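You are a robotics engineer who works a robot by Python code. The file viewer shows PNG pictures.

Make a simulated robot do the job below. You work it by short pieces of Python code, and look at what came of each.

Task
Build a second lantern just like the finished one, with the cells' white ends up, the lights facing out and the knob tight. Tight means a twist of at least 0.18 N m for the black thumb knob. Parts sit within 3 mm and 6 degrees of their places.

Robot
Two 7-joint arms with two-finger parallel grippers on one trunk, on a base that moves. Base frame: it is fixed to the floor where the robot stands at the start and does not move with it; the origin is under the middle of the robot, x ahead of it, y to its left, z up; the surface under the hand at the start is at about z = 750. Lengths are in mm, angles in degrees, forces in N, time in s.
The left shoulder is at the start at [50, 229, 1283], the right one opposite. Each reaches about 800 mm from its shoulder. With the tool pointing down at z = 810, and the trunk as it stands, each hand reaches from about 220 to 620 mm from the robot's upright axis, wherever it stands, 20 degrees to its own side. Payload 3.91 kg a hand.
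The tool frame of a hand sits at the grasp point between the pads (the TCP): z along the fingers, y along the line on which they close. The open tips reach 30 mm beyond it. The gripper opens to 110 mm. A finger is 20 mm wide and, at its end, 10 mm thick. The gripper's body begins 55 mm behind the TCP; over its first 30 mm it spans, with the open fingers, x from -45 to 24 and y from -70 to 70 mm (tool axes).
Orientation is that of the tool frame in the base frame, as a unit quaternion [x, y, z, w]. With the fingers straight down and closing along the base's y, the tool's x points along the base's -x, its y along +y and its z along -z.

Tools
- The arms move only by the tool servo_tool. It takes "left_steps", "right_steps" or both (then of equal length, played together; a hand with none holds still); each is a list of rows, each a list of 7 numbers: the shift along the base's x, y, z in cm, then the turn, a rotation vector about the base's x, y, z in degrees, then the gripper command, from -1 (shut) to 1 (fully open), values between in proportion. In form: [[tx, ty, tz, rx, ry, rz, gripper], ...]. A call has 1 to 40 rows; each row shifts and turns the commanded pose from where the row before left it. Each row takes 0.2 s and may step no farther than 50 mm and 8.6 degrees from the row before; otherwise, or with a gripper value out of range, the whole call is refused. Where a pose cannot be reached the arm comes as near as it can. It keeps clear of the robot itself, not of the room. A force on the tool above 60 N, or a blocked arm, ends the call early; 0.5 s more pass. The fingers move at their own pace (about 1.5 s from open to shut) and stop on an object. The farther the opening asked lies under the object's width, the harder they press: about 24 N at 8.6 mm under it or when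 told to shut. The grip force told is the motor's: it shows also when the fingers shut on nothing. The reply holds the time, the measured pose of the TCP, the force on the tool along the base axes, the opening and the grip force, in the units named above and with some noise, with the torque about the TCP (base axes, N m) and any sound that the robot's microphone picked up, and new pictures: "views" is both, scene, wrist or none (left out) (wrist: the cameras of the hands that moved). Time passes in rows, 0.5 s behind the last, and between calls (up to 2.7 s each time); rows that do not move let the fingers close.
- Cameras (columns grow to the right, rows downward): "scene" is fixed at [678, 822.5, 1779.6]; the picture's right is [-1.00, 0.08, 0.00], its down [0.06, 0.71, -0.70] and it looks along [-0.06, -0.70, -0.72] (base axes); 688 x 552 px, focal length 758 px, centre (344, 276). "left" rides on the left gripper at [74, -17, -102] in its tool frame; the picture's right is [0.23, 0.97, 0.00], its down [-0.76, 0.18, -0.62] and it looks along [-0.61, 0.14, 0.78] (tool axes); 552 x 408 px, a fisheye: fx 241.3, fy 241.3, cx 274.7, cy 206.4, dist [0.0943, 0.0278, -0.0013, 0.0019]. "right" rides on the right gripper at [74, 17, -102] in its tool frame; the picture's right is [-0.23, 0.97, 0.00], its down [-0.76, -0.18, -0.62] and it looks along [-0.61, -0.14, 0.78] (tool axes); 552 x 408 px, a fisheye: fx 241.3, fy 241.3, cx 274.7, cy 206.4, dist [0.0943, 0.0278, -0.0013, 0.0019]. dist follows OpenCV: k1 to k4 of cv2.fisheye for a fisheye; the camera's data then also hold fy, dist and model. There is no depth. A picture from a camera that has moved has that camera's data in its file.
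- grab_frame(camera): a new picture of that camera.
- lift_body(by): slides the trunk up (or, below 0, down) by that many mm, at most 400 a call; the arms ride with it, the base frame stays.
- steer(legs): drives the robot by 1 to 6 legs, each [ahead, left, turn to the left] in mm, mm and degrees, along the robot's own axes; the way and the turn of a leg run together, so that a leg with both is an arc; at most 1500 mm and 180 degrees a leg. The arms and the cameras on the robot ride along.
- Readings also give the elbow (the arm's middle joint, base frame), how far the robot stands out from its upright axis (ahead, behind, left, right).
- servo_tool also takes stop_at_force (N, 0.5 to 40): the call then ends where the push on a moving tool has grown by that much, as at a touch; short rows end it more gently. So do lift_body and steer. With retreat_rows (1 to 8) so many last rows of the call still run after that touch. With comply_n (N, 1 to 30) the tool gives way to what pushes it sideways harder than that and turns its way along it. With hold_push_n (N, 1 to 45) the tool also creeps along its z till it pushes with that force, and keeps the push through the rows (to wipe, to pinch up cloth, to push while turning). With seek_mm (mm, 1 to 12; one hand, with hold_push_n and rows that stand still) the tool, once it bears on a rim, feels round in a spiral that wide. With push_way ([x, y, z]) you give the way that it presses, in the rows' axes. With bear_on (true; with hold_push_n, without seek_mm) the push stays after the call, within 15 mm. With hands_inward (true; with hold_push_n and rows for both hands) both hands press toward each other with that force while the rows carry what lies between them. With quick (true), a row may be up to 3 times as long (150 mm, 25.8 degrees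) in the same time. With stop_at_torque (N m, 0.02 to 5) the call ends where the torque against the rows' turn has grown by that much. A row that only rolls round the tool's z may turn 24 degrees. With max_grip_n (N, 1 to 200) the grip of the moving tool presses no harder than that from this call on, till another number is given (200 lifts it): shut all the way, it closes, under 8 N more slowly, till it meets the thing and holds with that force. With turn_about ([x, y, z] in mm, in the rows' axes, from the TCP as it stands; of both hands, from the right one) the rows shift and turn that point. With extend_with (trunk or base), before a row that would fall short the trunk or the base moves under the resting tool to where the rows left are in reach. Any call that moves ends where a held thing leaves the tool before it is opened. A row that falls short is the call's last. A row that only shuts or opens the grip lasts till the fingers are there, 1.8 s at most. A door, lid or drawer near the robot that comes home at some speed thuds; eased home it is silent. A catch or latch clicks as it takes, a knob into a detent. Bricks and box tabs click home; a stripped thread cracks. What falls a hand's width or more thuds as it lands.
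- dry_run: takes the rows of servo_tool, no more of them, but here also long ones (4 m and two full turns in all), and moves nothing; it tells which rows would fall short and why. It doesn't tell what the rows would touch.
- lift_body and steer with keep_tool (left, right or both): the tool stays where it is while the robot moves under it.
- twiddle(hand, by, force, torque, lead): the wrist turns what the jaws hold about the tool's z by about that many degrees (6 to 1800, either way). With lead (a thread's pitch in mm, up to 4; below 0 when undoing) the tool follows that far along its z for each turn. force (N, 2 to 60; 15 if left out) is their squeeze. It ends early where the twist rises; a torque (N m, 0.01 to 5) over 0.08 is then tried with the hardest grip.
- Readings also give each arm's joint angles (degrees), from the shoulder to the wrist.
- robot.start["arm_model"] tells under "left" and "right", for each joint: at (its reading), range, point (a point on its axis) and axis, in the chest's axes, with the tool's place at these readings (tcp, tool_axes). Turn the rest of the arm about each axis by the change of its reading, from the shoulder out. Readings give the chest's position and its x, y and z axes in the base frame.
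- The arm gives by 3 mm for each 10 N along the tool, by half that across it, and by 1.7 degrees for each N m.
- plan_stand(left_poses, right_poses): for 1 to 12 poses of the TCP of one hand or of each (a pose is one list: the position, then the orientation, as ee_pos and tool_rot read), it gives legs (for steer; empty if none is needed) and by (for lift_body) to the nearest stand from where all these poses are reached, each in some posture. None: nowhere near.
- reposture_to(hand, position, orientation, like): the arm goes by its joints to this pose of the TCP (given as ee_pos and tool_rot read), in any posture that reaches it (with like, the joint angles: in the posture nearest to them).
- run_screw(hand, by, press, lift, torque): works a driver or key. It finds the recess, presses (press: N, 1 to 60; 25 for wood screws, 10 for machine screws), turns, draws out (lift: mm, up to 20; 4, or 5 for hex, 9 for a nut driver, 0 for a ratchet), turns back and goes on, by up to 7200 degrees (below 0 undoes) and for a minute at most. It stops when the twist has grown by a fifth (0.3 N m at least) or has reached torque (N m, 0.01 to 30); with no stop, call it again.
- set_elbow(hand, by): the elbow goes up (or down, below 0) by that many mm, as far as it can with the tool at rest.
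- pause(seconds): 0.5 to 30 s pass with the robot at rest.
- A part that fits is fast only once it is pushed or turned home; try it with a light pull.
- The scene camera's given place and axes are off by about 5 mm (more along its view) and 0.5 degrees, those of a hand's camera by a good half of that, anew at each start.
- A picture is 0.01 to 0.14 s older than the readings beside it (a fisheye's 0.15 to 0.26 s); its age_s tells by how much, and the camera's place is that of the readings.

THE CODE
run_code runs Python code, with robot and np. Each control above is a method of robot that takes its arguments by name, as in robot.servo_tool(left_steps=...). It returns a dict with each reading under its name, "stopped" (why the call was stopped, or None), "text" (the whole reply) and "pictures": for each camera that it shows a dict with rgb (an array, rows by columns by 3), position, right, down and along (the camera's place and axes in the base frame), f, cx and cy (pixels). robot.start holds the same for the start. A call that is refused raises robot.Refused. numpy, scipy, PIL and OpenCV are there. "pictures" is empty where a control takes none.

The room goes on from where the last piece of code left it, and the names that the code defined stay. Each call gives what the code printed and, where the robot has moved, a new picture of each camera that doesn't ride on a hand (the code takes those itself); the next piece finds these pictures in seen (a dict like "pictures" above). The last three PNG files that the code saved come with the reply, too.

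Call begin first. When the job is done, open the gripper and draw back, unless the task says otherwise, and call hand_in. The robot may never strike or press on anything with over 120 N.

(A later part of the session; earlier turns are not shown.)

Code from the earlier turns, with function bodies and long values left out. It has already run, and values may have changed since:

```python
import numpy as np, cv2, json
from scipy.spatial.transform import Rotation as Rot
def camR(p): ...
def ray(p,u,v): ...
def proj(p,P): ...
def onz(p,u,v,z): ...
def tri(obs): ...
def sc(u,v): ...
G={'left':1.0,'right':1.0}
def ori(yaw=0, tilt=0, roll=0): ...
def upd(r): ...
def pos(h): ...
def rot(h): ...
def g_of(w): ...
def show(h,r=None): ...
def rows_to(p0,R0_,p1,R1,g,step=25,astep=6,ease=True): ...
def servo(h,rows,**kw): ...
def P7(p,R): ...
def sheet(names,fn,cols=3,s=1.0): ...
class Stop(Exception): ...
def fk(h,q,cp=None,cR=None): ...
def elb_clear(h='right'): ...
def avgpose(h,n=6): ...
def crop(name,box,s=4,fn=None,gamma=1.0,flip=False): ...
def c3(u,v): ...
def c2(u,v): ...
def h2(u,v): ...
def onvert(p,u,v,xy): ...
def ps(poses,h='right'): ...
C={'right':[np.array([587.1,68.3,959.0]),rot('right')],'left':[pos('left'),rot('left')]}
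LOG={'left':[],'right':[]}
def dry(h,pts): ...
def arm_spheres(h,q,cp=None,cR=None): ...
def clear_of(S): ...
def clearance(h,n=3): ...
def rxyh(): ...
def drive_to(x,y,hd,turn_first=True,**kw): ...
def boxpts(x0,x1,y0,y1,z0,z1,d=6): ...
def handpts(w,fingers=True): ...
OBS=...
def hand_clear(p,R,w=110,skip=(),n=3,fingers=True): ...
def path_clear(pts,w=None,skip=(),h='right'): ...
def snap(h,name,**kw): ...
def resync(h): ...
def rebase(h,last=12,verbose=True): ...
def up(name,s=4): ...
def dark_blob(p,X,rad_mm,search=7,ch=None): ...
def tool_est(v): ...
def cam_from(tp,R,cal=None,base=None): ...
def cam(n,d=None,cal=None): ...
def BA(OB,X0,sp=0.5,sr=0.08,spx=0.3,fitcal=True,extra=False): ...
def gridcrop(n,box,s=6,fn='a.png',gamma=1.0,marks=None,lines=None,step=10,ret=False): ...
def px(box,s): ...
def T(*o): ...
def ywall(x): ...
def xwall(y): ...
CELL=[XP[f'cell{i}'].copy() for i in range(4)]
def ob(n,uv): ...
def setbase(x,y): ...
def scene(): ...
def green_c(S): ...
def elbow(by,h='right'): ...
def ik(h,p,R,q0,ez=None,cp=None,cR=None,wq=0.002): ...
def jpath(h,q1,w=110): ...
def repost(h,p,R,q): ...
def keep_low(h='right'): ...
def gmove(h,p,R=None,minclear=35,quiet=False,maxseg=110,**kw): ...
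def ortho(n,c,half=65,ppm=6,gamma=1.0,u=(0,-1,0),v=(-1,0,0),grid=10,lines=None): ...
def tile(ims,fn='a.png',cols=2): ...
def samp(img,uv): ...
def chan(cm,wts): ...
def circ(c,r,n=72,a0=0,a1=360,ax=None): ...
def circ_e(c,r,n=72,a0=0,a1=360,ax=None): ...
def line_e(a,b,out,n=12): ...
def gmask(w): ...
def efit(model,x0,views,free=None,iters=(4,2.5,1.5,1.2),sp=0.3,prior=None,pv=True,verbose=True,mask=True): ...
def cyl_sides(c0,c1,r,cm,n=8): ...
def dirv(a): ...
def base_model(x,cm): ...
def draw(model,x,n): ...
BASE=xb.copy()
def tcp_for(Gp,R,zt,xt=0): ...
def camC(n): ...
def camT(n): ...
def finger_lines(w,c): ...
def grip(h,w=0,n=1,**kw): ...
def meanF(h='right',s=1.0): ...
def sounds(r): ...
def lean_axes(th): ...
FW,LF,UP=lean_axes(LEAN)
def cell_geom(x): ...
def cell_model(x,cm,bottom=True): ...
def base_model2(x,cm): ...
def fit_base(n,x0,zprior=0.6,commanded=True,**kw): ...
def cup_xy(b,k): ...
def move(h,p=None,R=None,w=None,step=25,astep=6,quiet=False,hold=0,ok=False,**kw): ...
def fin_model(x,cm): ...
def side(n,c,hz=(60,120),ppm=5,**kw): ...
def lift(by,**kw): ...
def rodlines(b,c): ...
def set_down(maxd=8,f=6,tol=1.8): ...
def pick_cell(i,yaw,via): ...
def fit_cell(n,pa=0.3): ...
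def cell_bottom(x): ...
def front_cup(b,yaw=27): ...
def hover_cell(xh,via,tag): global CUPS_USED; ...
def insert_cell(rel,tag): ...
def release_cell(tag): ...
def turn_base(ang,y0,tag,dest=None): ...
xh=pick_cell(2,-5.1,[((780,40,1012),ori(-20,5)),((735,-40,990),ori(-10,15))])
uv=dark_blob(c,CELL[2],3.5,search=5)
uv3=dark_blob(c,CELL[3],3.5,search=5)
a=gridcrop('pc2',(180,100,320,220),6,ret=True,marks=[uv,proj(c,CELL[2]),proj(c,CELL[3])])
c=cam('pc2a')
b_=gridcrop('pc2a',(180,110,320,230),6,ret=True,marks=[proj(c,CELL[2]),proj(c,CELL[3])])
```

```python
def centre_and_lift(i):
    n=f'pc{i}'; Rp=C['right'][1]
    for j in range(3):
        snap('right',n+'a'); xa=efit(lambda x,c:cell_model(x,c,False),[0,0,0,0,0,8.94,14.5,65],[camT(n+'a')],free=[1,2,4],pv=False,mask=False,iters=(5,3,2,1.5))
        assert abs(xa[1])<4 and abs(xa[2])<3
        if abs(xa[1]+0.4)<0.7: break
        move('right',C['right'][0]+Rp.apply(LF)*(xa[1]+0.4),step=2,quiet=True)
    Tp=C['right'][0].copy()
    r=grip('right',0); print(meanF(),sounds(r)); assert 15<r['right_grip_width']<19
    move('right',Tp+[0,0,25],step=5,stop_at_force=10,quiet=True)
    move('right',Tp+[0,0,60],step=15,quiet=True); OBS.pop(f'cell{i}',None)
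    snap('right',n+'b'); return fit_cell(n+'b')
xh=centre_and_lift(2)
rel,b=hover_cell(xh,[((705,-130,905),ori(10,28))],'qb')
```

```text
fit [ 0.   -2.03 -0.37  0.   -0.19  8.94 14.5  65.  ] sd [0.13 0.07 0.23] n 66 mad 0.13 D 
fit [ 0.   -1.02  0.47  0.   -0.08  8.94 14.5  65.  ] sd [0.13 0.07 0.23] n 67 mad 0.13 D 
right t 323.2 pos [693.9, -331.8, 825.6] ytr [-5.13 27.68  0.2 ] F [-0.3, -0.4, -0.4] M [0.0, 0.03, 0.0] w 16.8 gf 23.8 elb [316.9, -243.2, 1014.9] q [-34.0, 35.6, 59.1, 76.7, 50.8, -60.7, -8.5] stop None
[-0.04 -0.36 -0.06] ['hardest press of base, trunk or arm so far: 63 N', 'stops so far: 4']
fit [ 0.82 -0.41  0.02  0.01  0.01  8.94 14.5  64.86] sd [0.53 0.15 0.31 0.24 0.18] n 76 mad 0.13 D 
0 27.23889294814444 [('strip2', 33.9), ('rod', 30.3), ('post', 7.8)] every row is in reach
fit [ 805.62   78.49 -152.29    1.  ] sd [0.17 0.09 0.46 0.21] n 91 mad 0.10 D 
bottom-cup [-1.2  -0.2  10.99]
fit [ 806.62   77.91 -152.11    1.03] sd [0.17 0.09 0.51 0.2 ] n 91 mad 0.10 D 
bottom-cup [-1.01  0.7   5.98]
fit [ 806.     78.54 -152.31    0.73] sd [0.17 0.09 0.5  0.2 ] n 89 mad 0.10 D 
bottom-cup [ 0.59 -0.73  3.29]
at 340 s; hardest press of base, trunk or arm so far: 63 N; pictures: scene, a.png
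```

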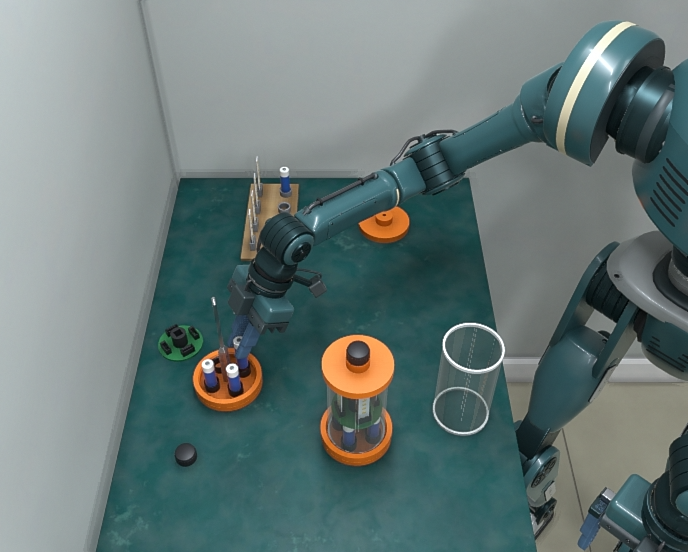

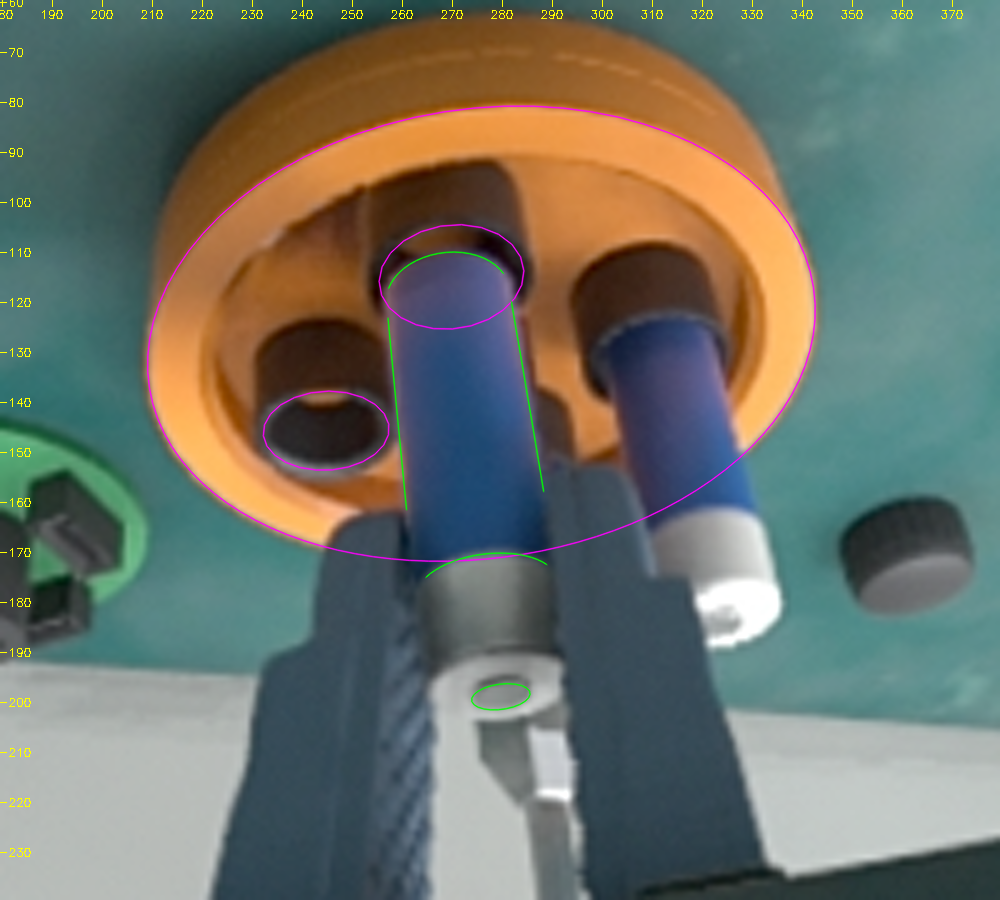

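```python
depth=insert_cell(rel*[0.75,0.75,1],'qb3')
if depth>14:
    release_cell('qb4')
    turn_base(-90,65,'tb')
```

```text
right t 343.9 pos [772.0, 59.7, 829.7] ytr [27.57 27.84 -0.16] F [0.4, 0.9, 1.1] M [0.05, 0.01, 0.01] w 16.8 gf 24.0 elb [443.9, -145.8, 998.3] q [3.2, 41.7, 4.0, 86.4, 36.5, -65.6, 9.8] stop stopped in row 8 (right hand): the force on the tool changed by as much as was asked; the commanded pose now lies on the row's line, as far along as the tool got
   err [-1.05 -1.75  5.63] [-0.2   0.08  0.25]
fit [ 805.45   78.83 -152.74   -0.15] sd [0.17 0.09 0.56 0.18] n 76 mad 0.09 D 
F [ 0.14 -0.13  0.5 ] depth in cup 15.492717219833253 by readings 14.707860831533594
right t 346.6 pos [772.0, 59.7, 829.7] ytr [27.57 27.84 -0.16] F [-0.5, 0.1, 0.2] M [0.01, 0.02, 0.03] w 27.9 gf 0.0 elb [443.9, -145.8, 998.3] q [3.2, 41.7, 4.0, 86.4, 36.5, -65.6, 9.8] stop None
['hardest press of base, trunk or arm so far: 63 N', 'stops so far: 4']
fit [ 806.02   78.72 -152.04    0.08] sd [0.22 0.12 0.66 0.26] n 92 mad 0.10 D 
cell top [781.43  65.05 825.22]
fit [ 803.46   78.96 -147.86    0.08] sd [0.12 0.13 0.98 0.39] n 99 mad 0.09 D 
fit [ 805.34   79.18 -151.42   -0.57] sd [0.11 0.11 0.79 0.34] n 90 mad 0.10 D 
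right t 359.3 pos [805.9, 78.4, 955.1] ytr [65.09  0.16  0.03] F [-0.6, 0.1, 0.1] M [-0.04, -0.07, 0.0] w 6.0 gf 24.0 elb [555.4, -85.2, 1098.5] q [46.0, 50.3, -24.0, 64.2, 53.0, -101.6, -29.1] stop None
[0.04 0.22 0.05]
carry [-0.04  0.15 -9.42]
set down [-0.62 -0.51 -0.09] [805.34  79.18 950.58]
right t 381.7 pos [804.8, 77.6, 953.6] ytr [-24.6    0.02  -0.11] F [0.3, -1.0, -1.0] M [0.0, -0.04, 0.03] w 29.7 gf 0.0 elb [548.3, -60.5, 1070.9] q [42.8, 44.0, -10.8, 64.4, 40.9, -106.9, 55.8] stop None
['hardest press of base, trunk or arm so far: 63 N', 'stops so far: 4']
fit [ 803.97   78.65 -236.87   -0.62] sd [0.13 0.13 0.76 0.4 ] n 99 mad 0.11 D
at 384 s; hardest press of base, trunk or arm so far: 63 N; pictures: scene, b.png, a.png
```

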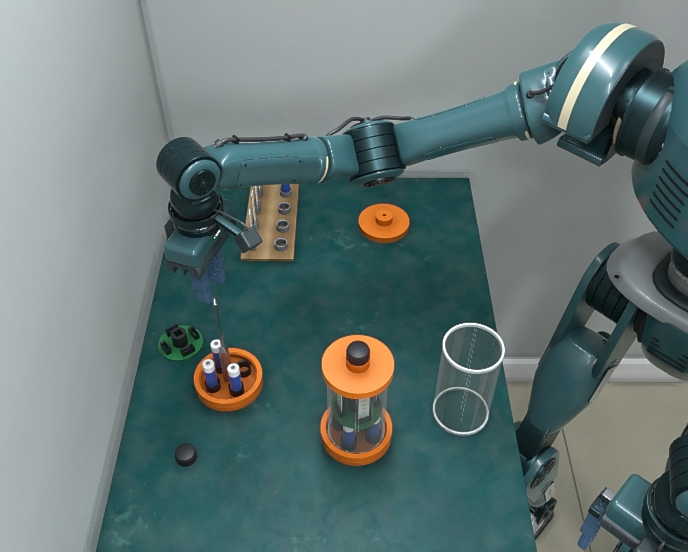

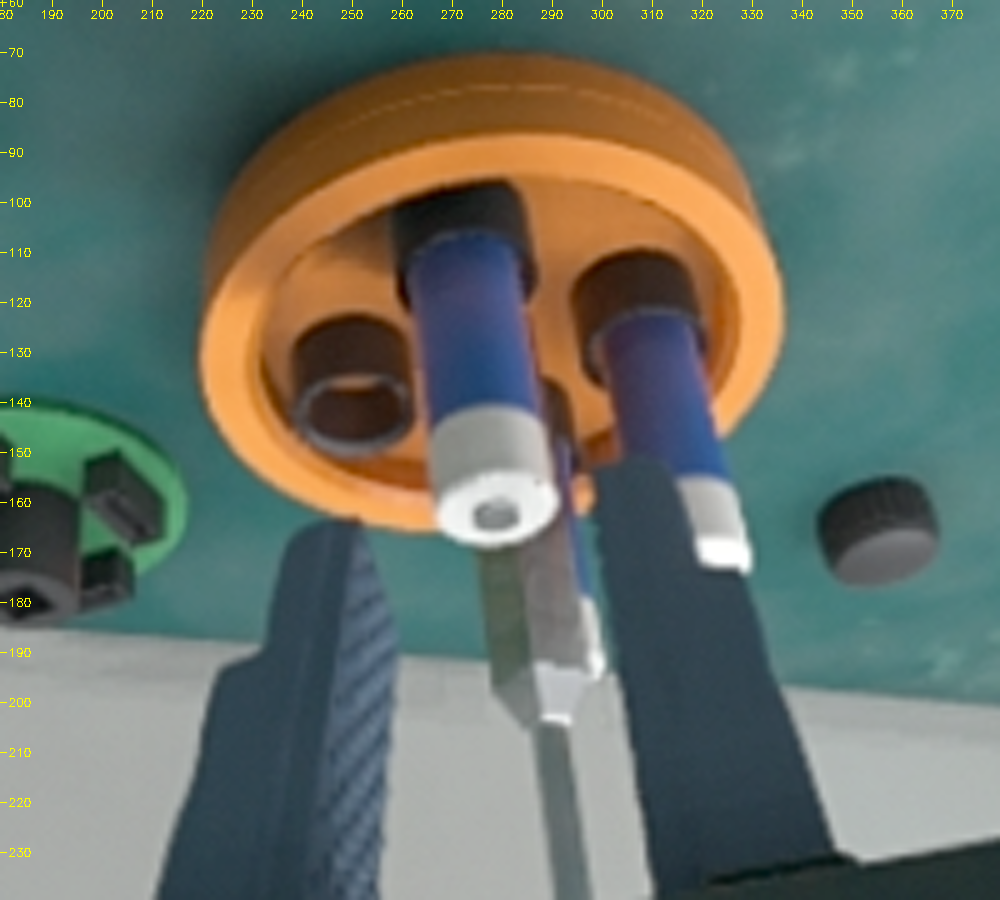

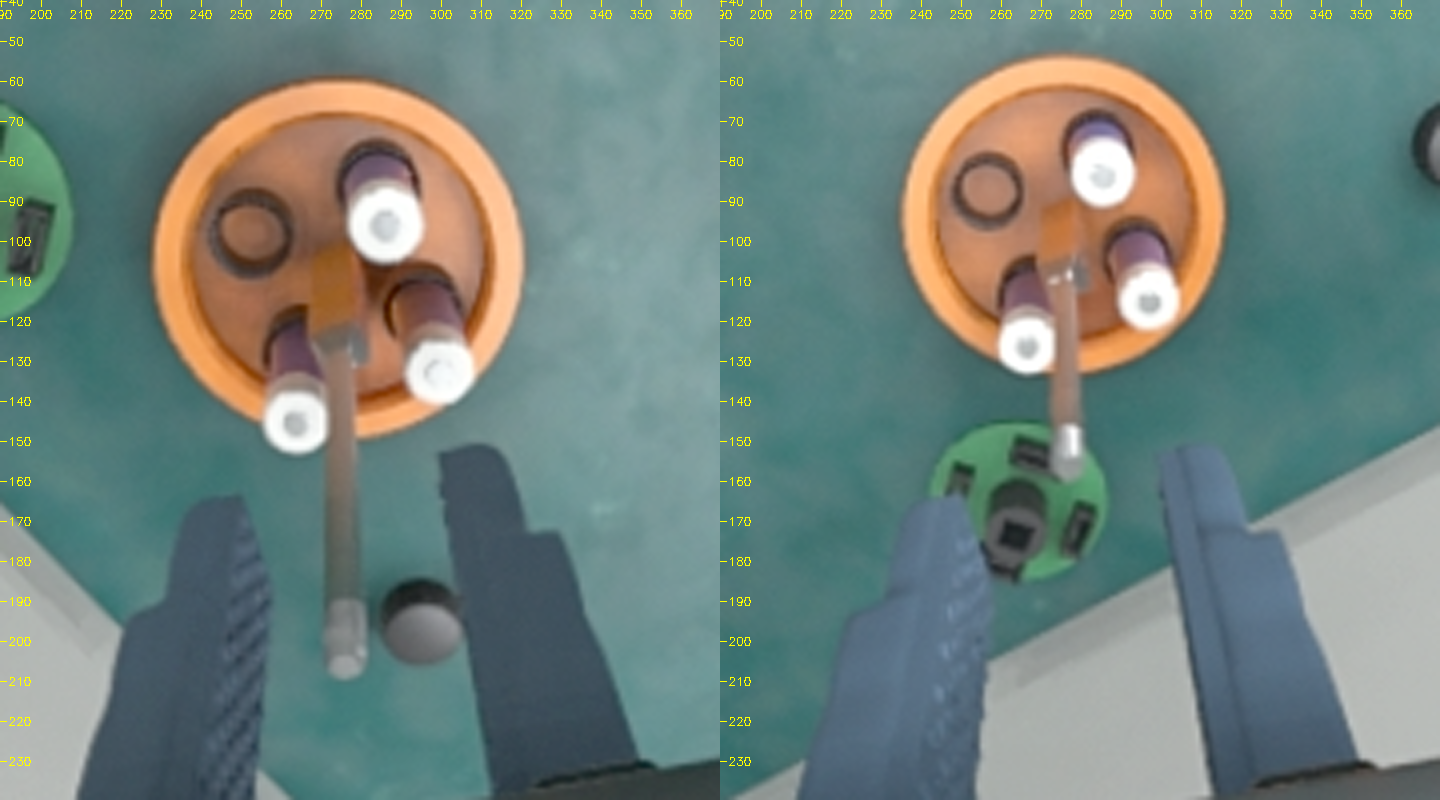

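```python
for yaw in(-45,-60,-75,-95):
    Rp=ori(yaw,28); Tp=tcp_for(np.r_[CELL[3][:2],810],Rp,18)
    q,e=ik('right',Tp,Rp,[-30,40,55,80,45,-80,50],ez=1040)
    print(yaw,hand_clear(Tp,Rp,34,n=5,skip=('cell3',)),q,round(e,2),{k:round(v) for k,v in clear_of(arm_spheres('right',q)).items() if v<100})
```

```text
-45 [('side', 3.9), ('strip3', 18.6), ('strip2', 33.8), ('strip1', 44.2), ('table', 44.7)] [-37.09  41.94  52.4   73.58  35.05 -61.83  43.28] 0.0 {'side': 76}
-60 [('strip3', 14.4), ('side', 16.5), ('strip1', 29.1), ('strip2', 30.0), ('table', 44.7)] [-33.66  44.4   48.91  71.77  29.36 -68.15  60.68] 0.0 {'side': 94}
-75 [('strip3', 14.6), ('strip2', 21.2), ('strip1', 25.3), ('side', 32.1), ('table', 44.7)] [-28.43  47.17  45.34  67.48  25.7  -74.8   75.03] 0.0 {}
-95 [('strip0', 10.9), ('strip3', 12.5), ('strip2', 15.2), ('strip1', 18.4), ('table', 44.7)] [-17.91  50.45  41.07  57.79  21.27 -82.73  89.96] 0.0 {}
at 384 s; hardest press of base, trunk or arm so far: 63 N; pictures: none, as the robot has not moved
```

```python
def pre_pick(i,yaw,via):
    Rp=ori(yaw,28); Tp=tcp_for(np.r_[CELL[i][:2],810],Rp,18)
    path=via+[(Tp+[0,0,80],Rp),(Tp+[0,0,35],Rp)]
    G['right']=g_of(34)
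    pc=path_clear(path,w=34); d=dry('right',path+[(Tp,Rp)]); print(pc,d)
    assert min(v for _,v in pc)>6 and 'every row' in d
    for p,R in path: gmove('right',p,R,quiet=True)
    n=f'pc{i}'; snap('right',n,save=True); c=camC(n); show('right'); print(clearance('right'))
    uv=dark_blob(c,CELL[i],3.5,search=5); print('off',onz(c,*uv,821.65)-CELL[i],onz(cam(n),*uv,821.65)-CELL[i],'recent err',np.mean(LOG['right'][-4:],0))
    return Tp
Tp=pre_pick(3,-75,[((780,40,1012),ori(-20,5)),((735,-40,990),ori(-30,15)),((705,-230,930),ori(-70,25))])
```

```text
[('rod', 15.3), ('rod', 31.0), ('strip0', 56.4), ('side', 32.1), ('cell3', 10.6)] every row is in reach
elbow [484.6, -224.9, 1113.9] [-4.3, 68.1, 14.1, 102.2, 55.4, -99.7, 75.2] [('side', 146), ('rod', 206), ('back', 212)]
right t 394.6 pos [695.6, -378.3, 860.0] ytr [-74.87  27.9    0.09] F [0.4, 0.1, 0.1] M [0.02, -0.01, 0.01] w 33.7 gf 0.0 elb [373.2, -258.9, 1055.1] q [-32.9, 48.8, 49.3, 72.0, 28.7, -78.7, 74.9] stop None
[('side', 101), ('strip1', 149), ('strip2', 152)]
off [-0.8   3.06  0.05] [-0.27  1.71  0.05] recent err [ 0.42 -2.23 -0.54  0.08  0.06  0.26]
at 395 s; hardest press of base, trunk or arm so far: 63 N; pictures: scene, pc3.png
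```

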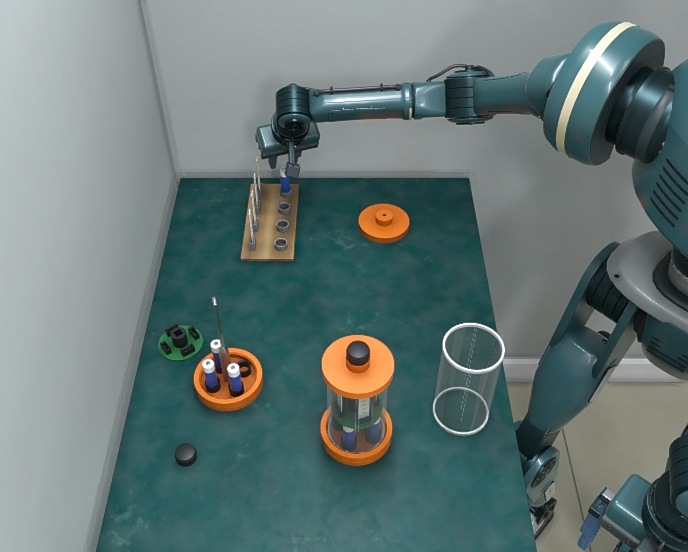

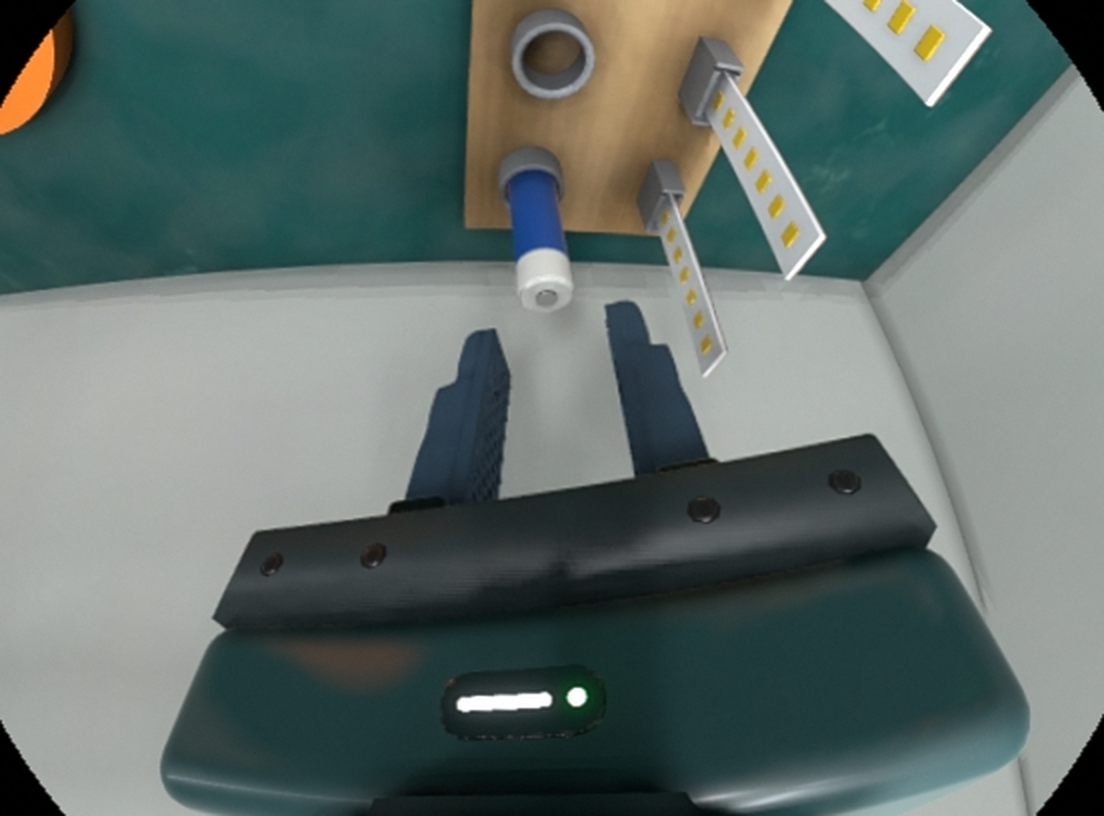

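```python
rebase('right',last=6)
move('right',Tp+[0,0.3,0],step=6,stop_at_force=4)
xh=centre_and_lift(3)
gmove('right',C['right'][0]+[0,20,30],quiet=True)
rel,b=hover_cell(xh,[((690,-230,920),ori(-55,28)),((700,-110,905),ori(10,28))],'qc')
```

```text
rebase [ 0.16 -1.73 -0.2   0.1  -0.    0.19] sd [0.49 1.15 0.83 0.09 0.12 0.12] 6
right t 396.5 pos [693.8, -374.3, 825.4] ytr [-74.75  27.83  -0.01] F [0.3, -0.1, 0.0] M [0.0, -0.01, 0.01] w 33.7 gf 0.1 elb [376.3, -251.2, 1046.9] q [-30.2, 48.2, 43.9, 67.6, 27.8, -73.9, 76.5] stop None
   err [-0.91  1.86 -0.49] [0.06 0.05 0.05]
fit [ 0.   -0.4   1.88  0.    0.21  8.94 14.5  65.  ] sd [0.2  0.08 0.33] n 54 mad 0.12 D 
right t 398.3 pos [693.8, -374.4, 825.6] ytr [-74.83  27.88  -0.08] F [0.3, -0.2, 0.5] M [0.0, 0.0, 0.0] w 17.0 gf 24.3 elb [376.3, -251.2, 1046.9] q [-30.2, 48.2, 44.0, 67.7, 27.8, -73.9, 76.5] stop None
[-0.14  0.03  0.01] ['hardest press of base, trunk or arm so far: 63 N', 'stops so far: 4']
fit [ 2.13 -0.37  0.59  0.09 -0.06  8.94 14.5  64.86] sd [0.72 0.22 0.47 0.27 0.26] n 73 mad 0.16 D 
1 27.959395150649414 [('strip2', 49.2), ('strip0', 60.7), ('post', 31.1), ('post', 8.9)] every row is in reach
fit [ 806.59   76.66 -241.79   -1.37] sd [0.19 0.1  0.51 0.24] n 71 mad 0.09 D 
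bottom-cup [-2.42  1.86 13.39]
fit [ 805.04   77.   -242.78   -0.71] sd [0.18 0.1  0.59 0.23] n 67 mad 0.10 D 
bottom-cup [ 1.79 -0.68  5.35]
fit [ 804.35   77.61 -243.46   -0.93] sd [0.18 0.1  0.63 0.22] n 66 mad 0.10 D 
bottom-cup [ 0.8  -0.85  3.22]
at 419 s; hardest press of base, trunk or arm so far: 63 N; pictures: scene, a.png
```

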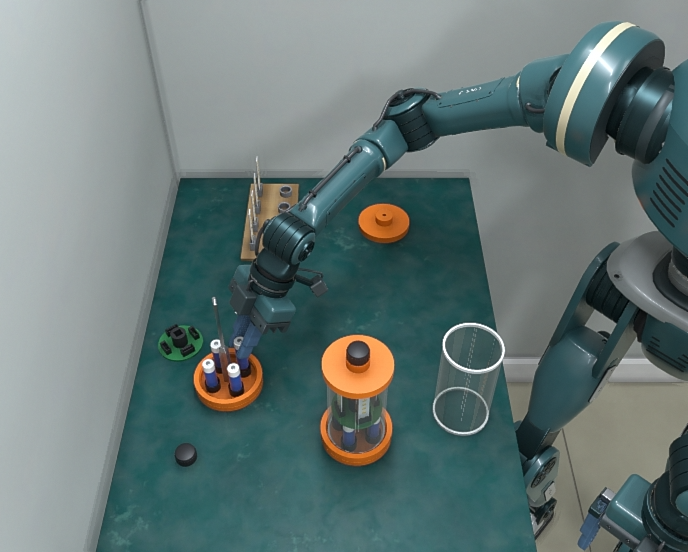

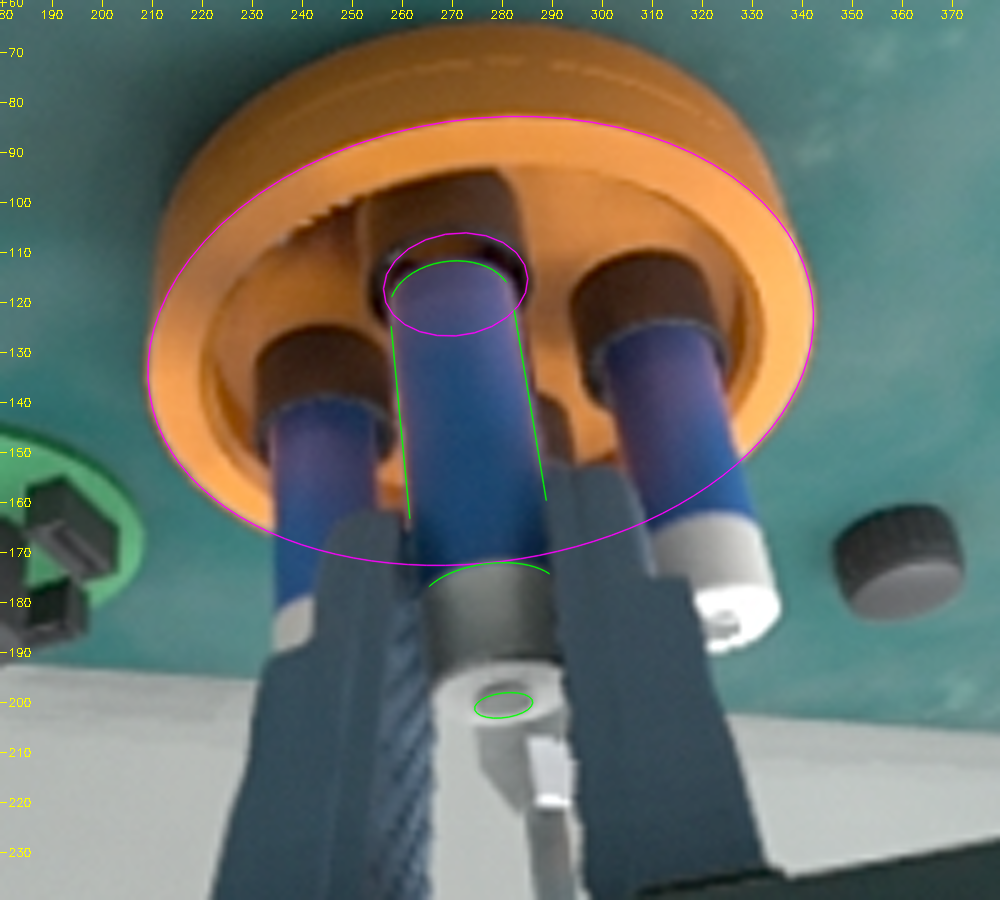

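```python
depth=insert_cell(np.array([0.55,-0.35,3.2]),'qc3')
if depth>14: release_cell('qc4')
```

```text
right t 422.6 pos [770.3, 61.4, 829.3] ytr [28.1  28.   -0.21] F [-0.3, -0.2, 0.9] M [-0.01, 0.0, -0.03] w 17.0 gf 24.5 elb [477.8, -185.0, 1054.8] q [4.5, 57.3, -14.3, 87.2, 46.3, -54.8, 23.5] stop stopped in row 6 (right hand): the force on the tool changed by as much as was asked; the commanded pose now lies on the row's line, as far along as the tool got
   err [0.27 1.49 7.47] [-0.16 -0.08  0.04]
fit [ 804.26   77.48 -238.68   -0.47] sd [0.18 0.11 0.48 0.2 ] n 63 mad 0.10 D 
F [0.04 0.07 0.07] depth in cup 14.980838258880794 by readings 14.900000000000023
right t 425.2 pos [770.4, 61.4, 829.4] ytr [27.95 28.09 -0.2 ] F [0.0, 0.1, 0.2] M [-0.02, -0.01, 0.01] w 28.0 gf 0.1 elb [481.0, -187.2, 1055.3] q [4.5, 57.3, -14.3, 87.2, 46.3, -54.8, 23.5] stop None
['hardest press of base, trunk or arm so far: 63 N', 'stops so far: 4']
fit [ 804.81   78.16 -237.89   -0.22] sd [0.23 0.13 0.6  0.27] n 71 mad 0.10 D 
cell top [780.26  65.13 825.18]
at 428 s; hardest press of base, trunk or arm so far: 63 N; pictures: scene, b.png
```

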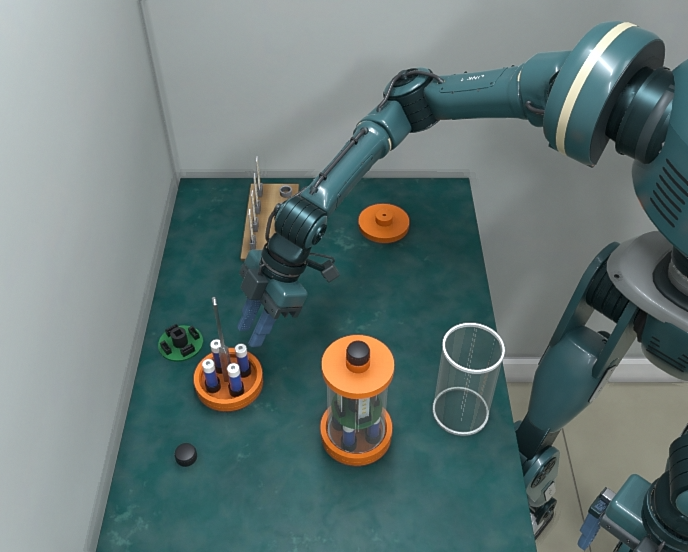

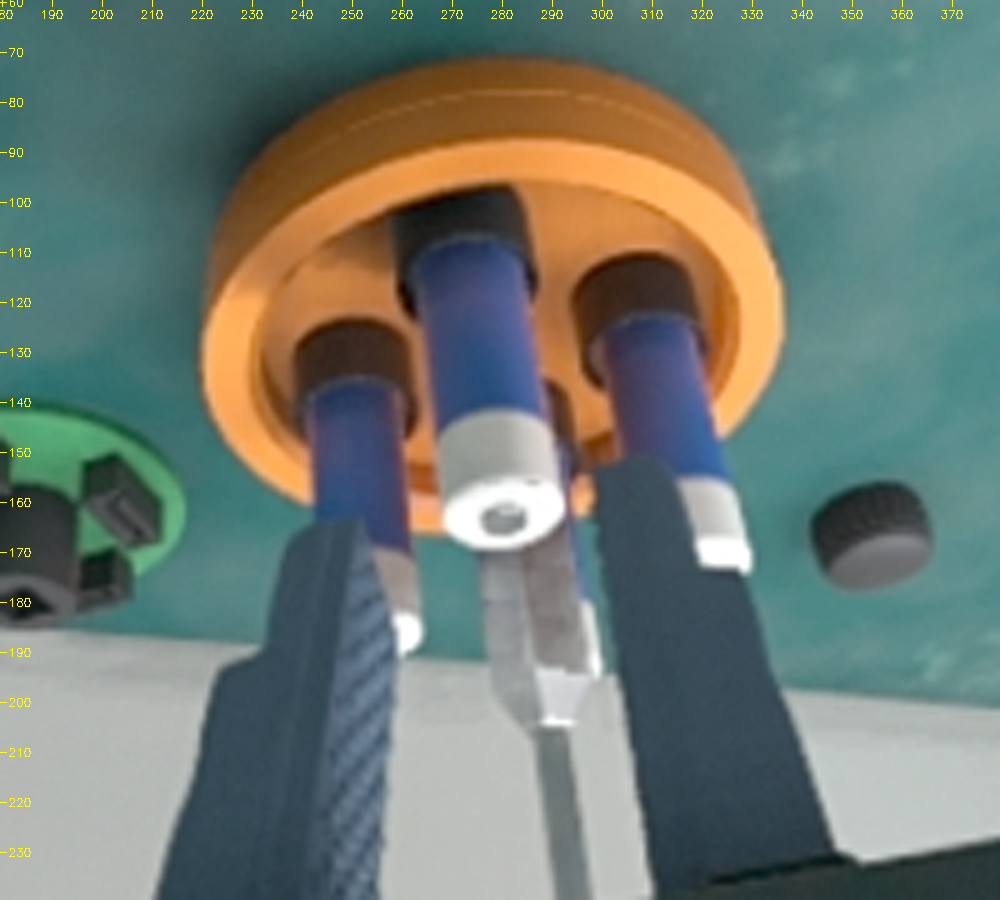

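```python
BASE[2]=-242.3
def base_model2(x,cm):
    cx,cy,yaw,dz=x
    out=[(circ_e((cx,cy,773.14+dz),55.48,90),(1,0,0),-1,25)]
    for k in range(4):
        c0=np.r_[cx,cy,0]+28.07*dirv(yaw+90*k)
        out+=[(s,(1,0,0),1,25) for s in cyl_sides(c0+[0,0,767+dz],c0+[0,0,774.5+dz],11.9,cm,6)]
    return out
for n in('qc4','qc2','qc0','tb2'): fit_base(n,BASE,iters=(5,2.5,1.5,1.2),zprior=1.5,commanded=False)
turn_base(-90,65,'tc')
tile([ortho(n,(891,-17,z),45,6,gamma=0.55) for z in(753,765,781) for n in('n0','n1','n2')],'b.png',3)
```

```text
fit [ 804.77   78.13 -241.68   -0.18] sd [0.21 0.11 0.32 0.26] n 106 mad 0.10 D 
fit [ 804.43   77.84 -242.06   -0.67] sd [0.18 0.09 0.3  0.22] n 95 mad 0.10 D 
fit [ 805.68   77.66 -241.56   -0.17] sd [0.18 0.09 0.3  0.24] n 100 mad 0.10 D 
fit [ 803.97   78.64 -241.86   -0.9 ] sd [0.13 0.12 0.45 0.5 ] n 130 mad 0.10 D 
elbow [481.3, -225.3, 1111.7] [-6.5, 68.5, 5.6, 100.4, 65.0, -70.7, 10.0] [('side', 143), ('rod', 159), ('fin', 194)]
fit [ 803.48   76.05 -241.76   -0.54] sd [0.1  0.12 0.45 0.39] n 130 mad 0.10 D 
fit [ 802.84   76.62 -241.44   -0.61] sd [0.09 0.11 0.34 0.33] n 125 mad 0.10 D 
right t 438.2 pos [804.4, 77.3, 953.3] ytr [64.93  0.06  0.1 ] F [0.8, 0.0, -0.6] M [0.01, -0.03, 0.02] w 5.6 gf 23.8 elb [557.6, -88.6, 1103.7] q [47.0, 52.8, -28.8, 64.9, 57.2, -99.7, -27.3] stop None
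[ 0.23 -0.32  0.05]
carry [ 0.05 -0.21 -9.47]
set down [-0.31 -1.87 -0.7 ] [802.84  76.62 949.42]
right t 462.2 pos [802.4, 76.8, 953.3] ytr [-24.82  -0.09  -0.14] F [0.6, 0.0, 0.1] M [-0.03, 0.02, 0.03] w 29.8 gf 0.1 elb [553.0, -72.0, 1080.9] q [43.2, 47.2, -16.1, 65.2, 46.7, -104.8, 58.6] stop None
['hardest press of base, trunk or arm so far: 63 N', 'stops so far: 4']
fit [ 803.63   74.92 -331.56   -0.22] sd [0.12 0.11 0.42 0.39] n 130 mad 0.10 D
at 464 s; hardest press of base, trunk or arm so far: 63 N; pictures: scene, a.png, b.png
```

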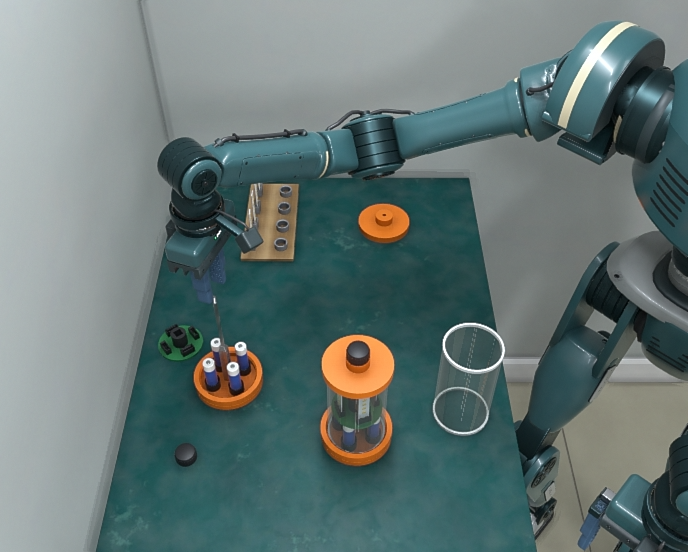

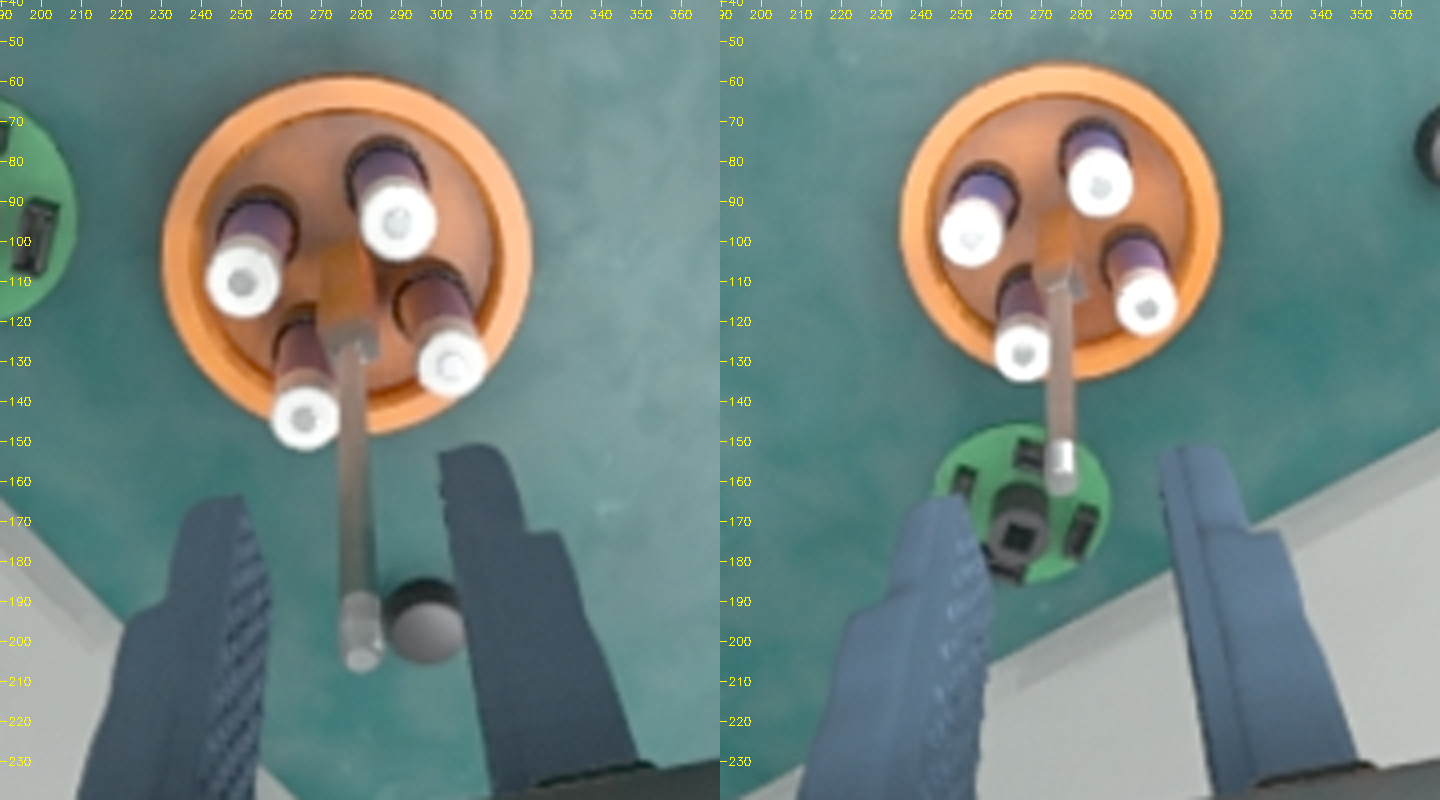

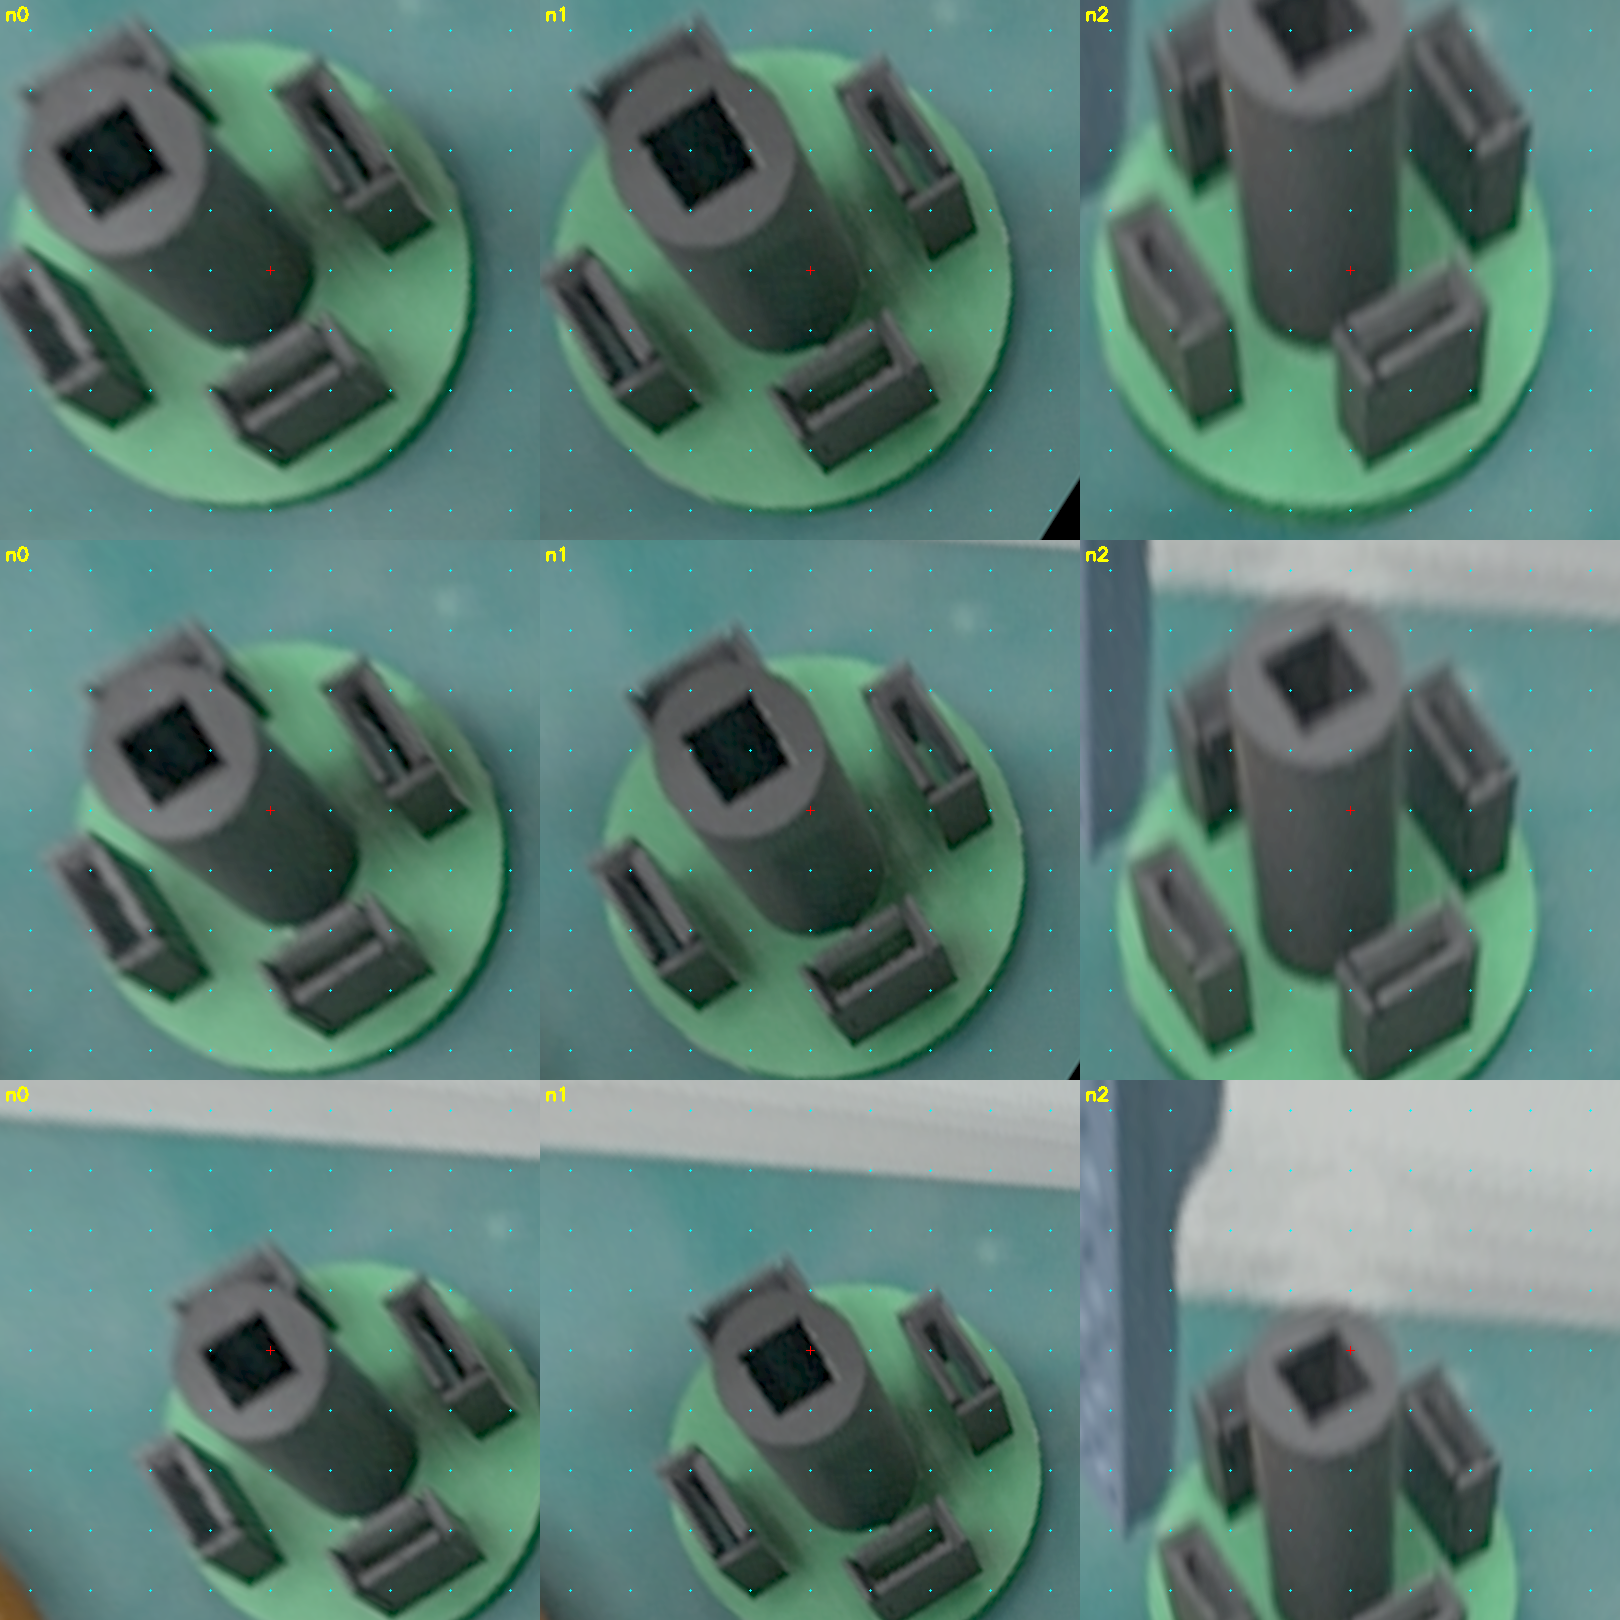

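```python
BASE[2]=28.3; print(BASE[:3]); OBS['cells']=(BASE[0],BASE[1],38,826)
GRN=(-0.5,1,-0.5)
def hub_curves(o,Rm,cm,geo):
    """o: centre of the board's top, Rm: its axes (columns), sockets along x,y"""
    rd,hb,rb,a,ri,ro,hl,hs=geo; ex,ey,ez=Rm.T; out=[]
    out.append((circ_e(o,rd,72,0,360,(ex,ey)),(0,1,-0.5),-1,12))
    out+=[(s,GRN,1,8) for s in cyl_sides(o+ez*3,o+ez*(hb*0.6),rb,cm,5)]
    cpos=cm['position']
    for k in range(4):
        u=np.cos(k*np.pi/2)*ex+np.sin(k*np.pi/2)*ey; v=np.cross(ez,u); t=o+ez*hb
        out.append((line_e(t+u*a-v*a*.7,t+u*a+v*a*.7,u,6),(1,1,1),1,20))
        # socket foot edges on the faces that the camera sees
        for nrm,p0,p1 in((u,o+u*ro-v*hl*.85,o+u*ro+v*hl*.85),(-u,o+u*ri-v*hl*.85,o+u*ri+v*hl*.85),(v,o+v*hl+u*(ri+1),o+v*hl+u*(ro-1)),(-v,o-v*hl+u*(ri+1),o-v*hl+u*(ro-1))):
            vis=(cpos-p0)@nrm>0; h=0 if vis else hs
            out.append((line_e(p0+ez*h,p1+ez*h,nrm,6 if abs(nrm@u)>.5 else 3),GRN,1,10 if vis else 1e9))
    return out
def hub_model(x,cm):
    return hub_curves(np.array(x[:3]),Rot.from_euler('z',x[3],degrees=True).as_matrix(),cm,x[4:])
xh_=efit(hub_model,[889.6,-12.6,753,30,38,27,12.3,6,24,32,11.5,13],['n0','n1','n2','m2'],free=list(range(11)),iters=(3,2,1.5,1.2))
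def ov(model,x,n,c=None,half=70,s=5,gamma=0.6,ctr=None):
    c=cam(n) if c is None else c; L=[proj(c,m[0][0]) for m in model(x,c) if m[3]<1e8]; ctr=np.vstack(L).mean(0) if ctr is None else np.array(ctr)
    return gridcrop(n,np.r_[ctr-half,ctr+half],s,lines=L,ret=True,gamma=gamma)
tile([ov(hub_model,xh_,n,half=60,s=6) for n in('n0','n1','n2','m2')])
```

```text
[803.63  74.92  28.3 ]
fit [889.78 -12.29 753.16  32.37  38.11  26.13  12.77   6.23  22.82  31.59  11.06  13.  ] sd [0.41 0.24 0.49 0.22 0.12 0.13 0.12 0.06 0.3  0.15 0.13] n 395 mad 0.10 D [[-0.3, -0.0, -0.4], [0.2, 0.0, 0.2], [-0.0, 0.1, 0.1], [0.1, -0.0, 0.1]]
at 464 s; hardest press of base, trunk or arm so far: 63 N; pictures: a.png
```

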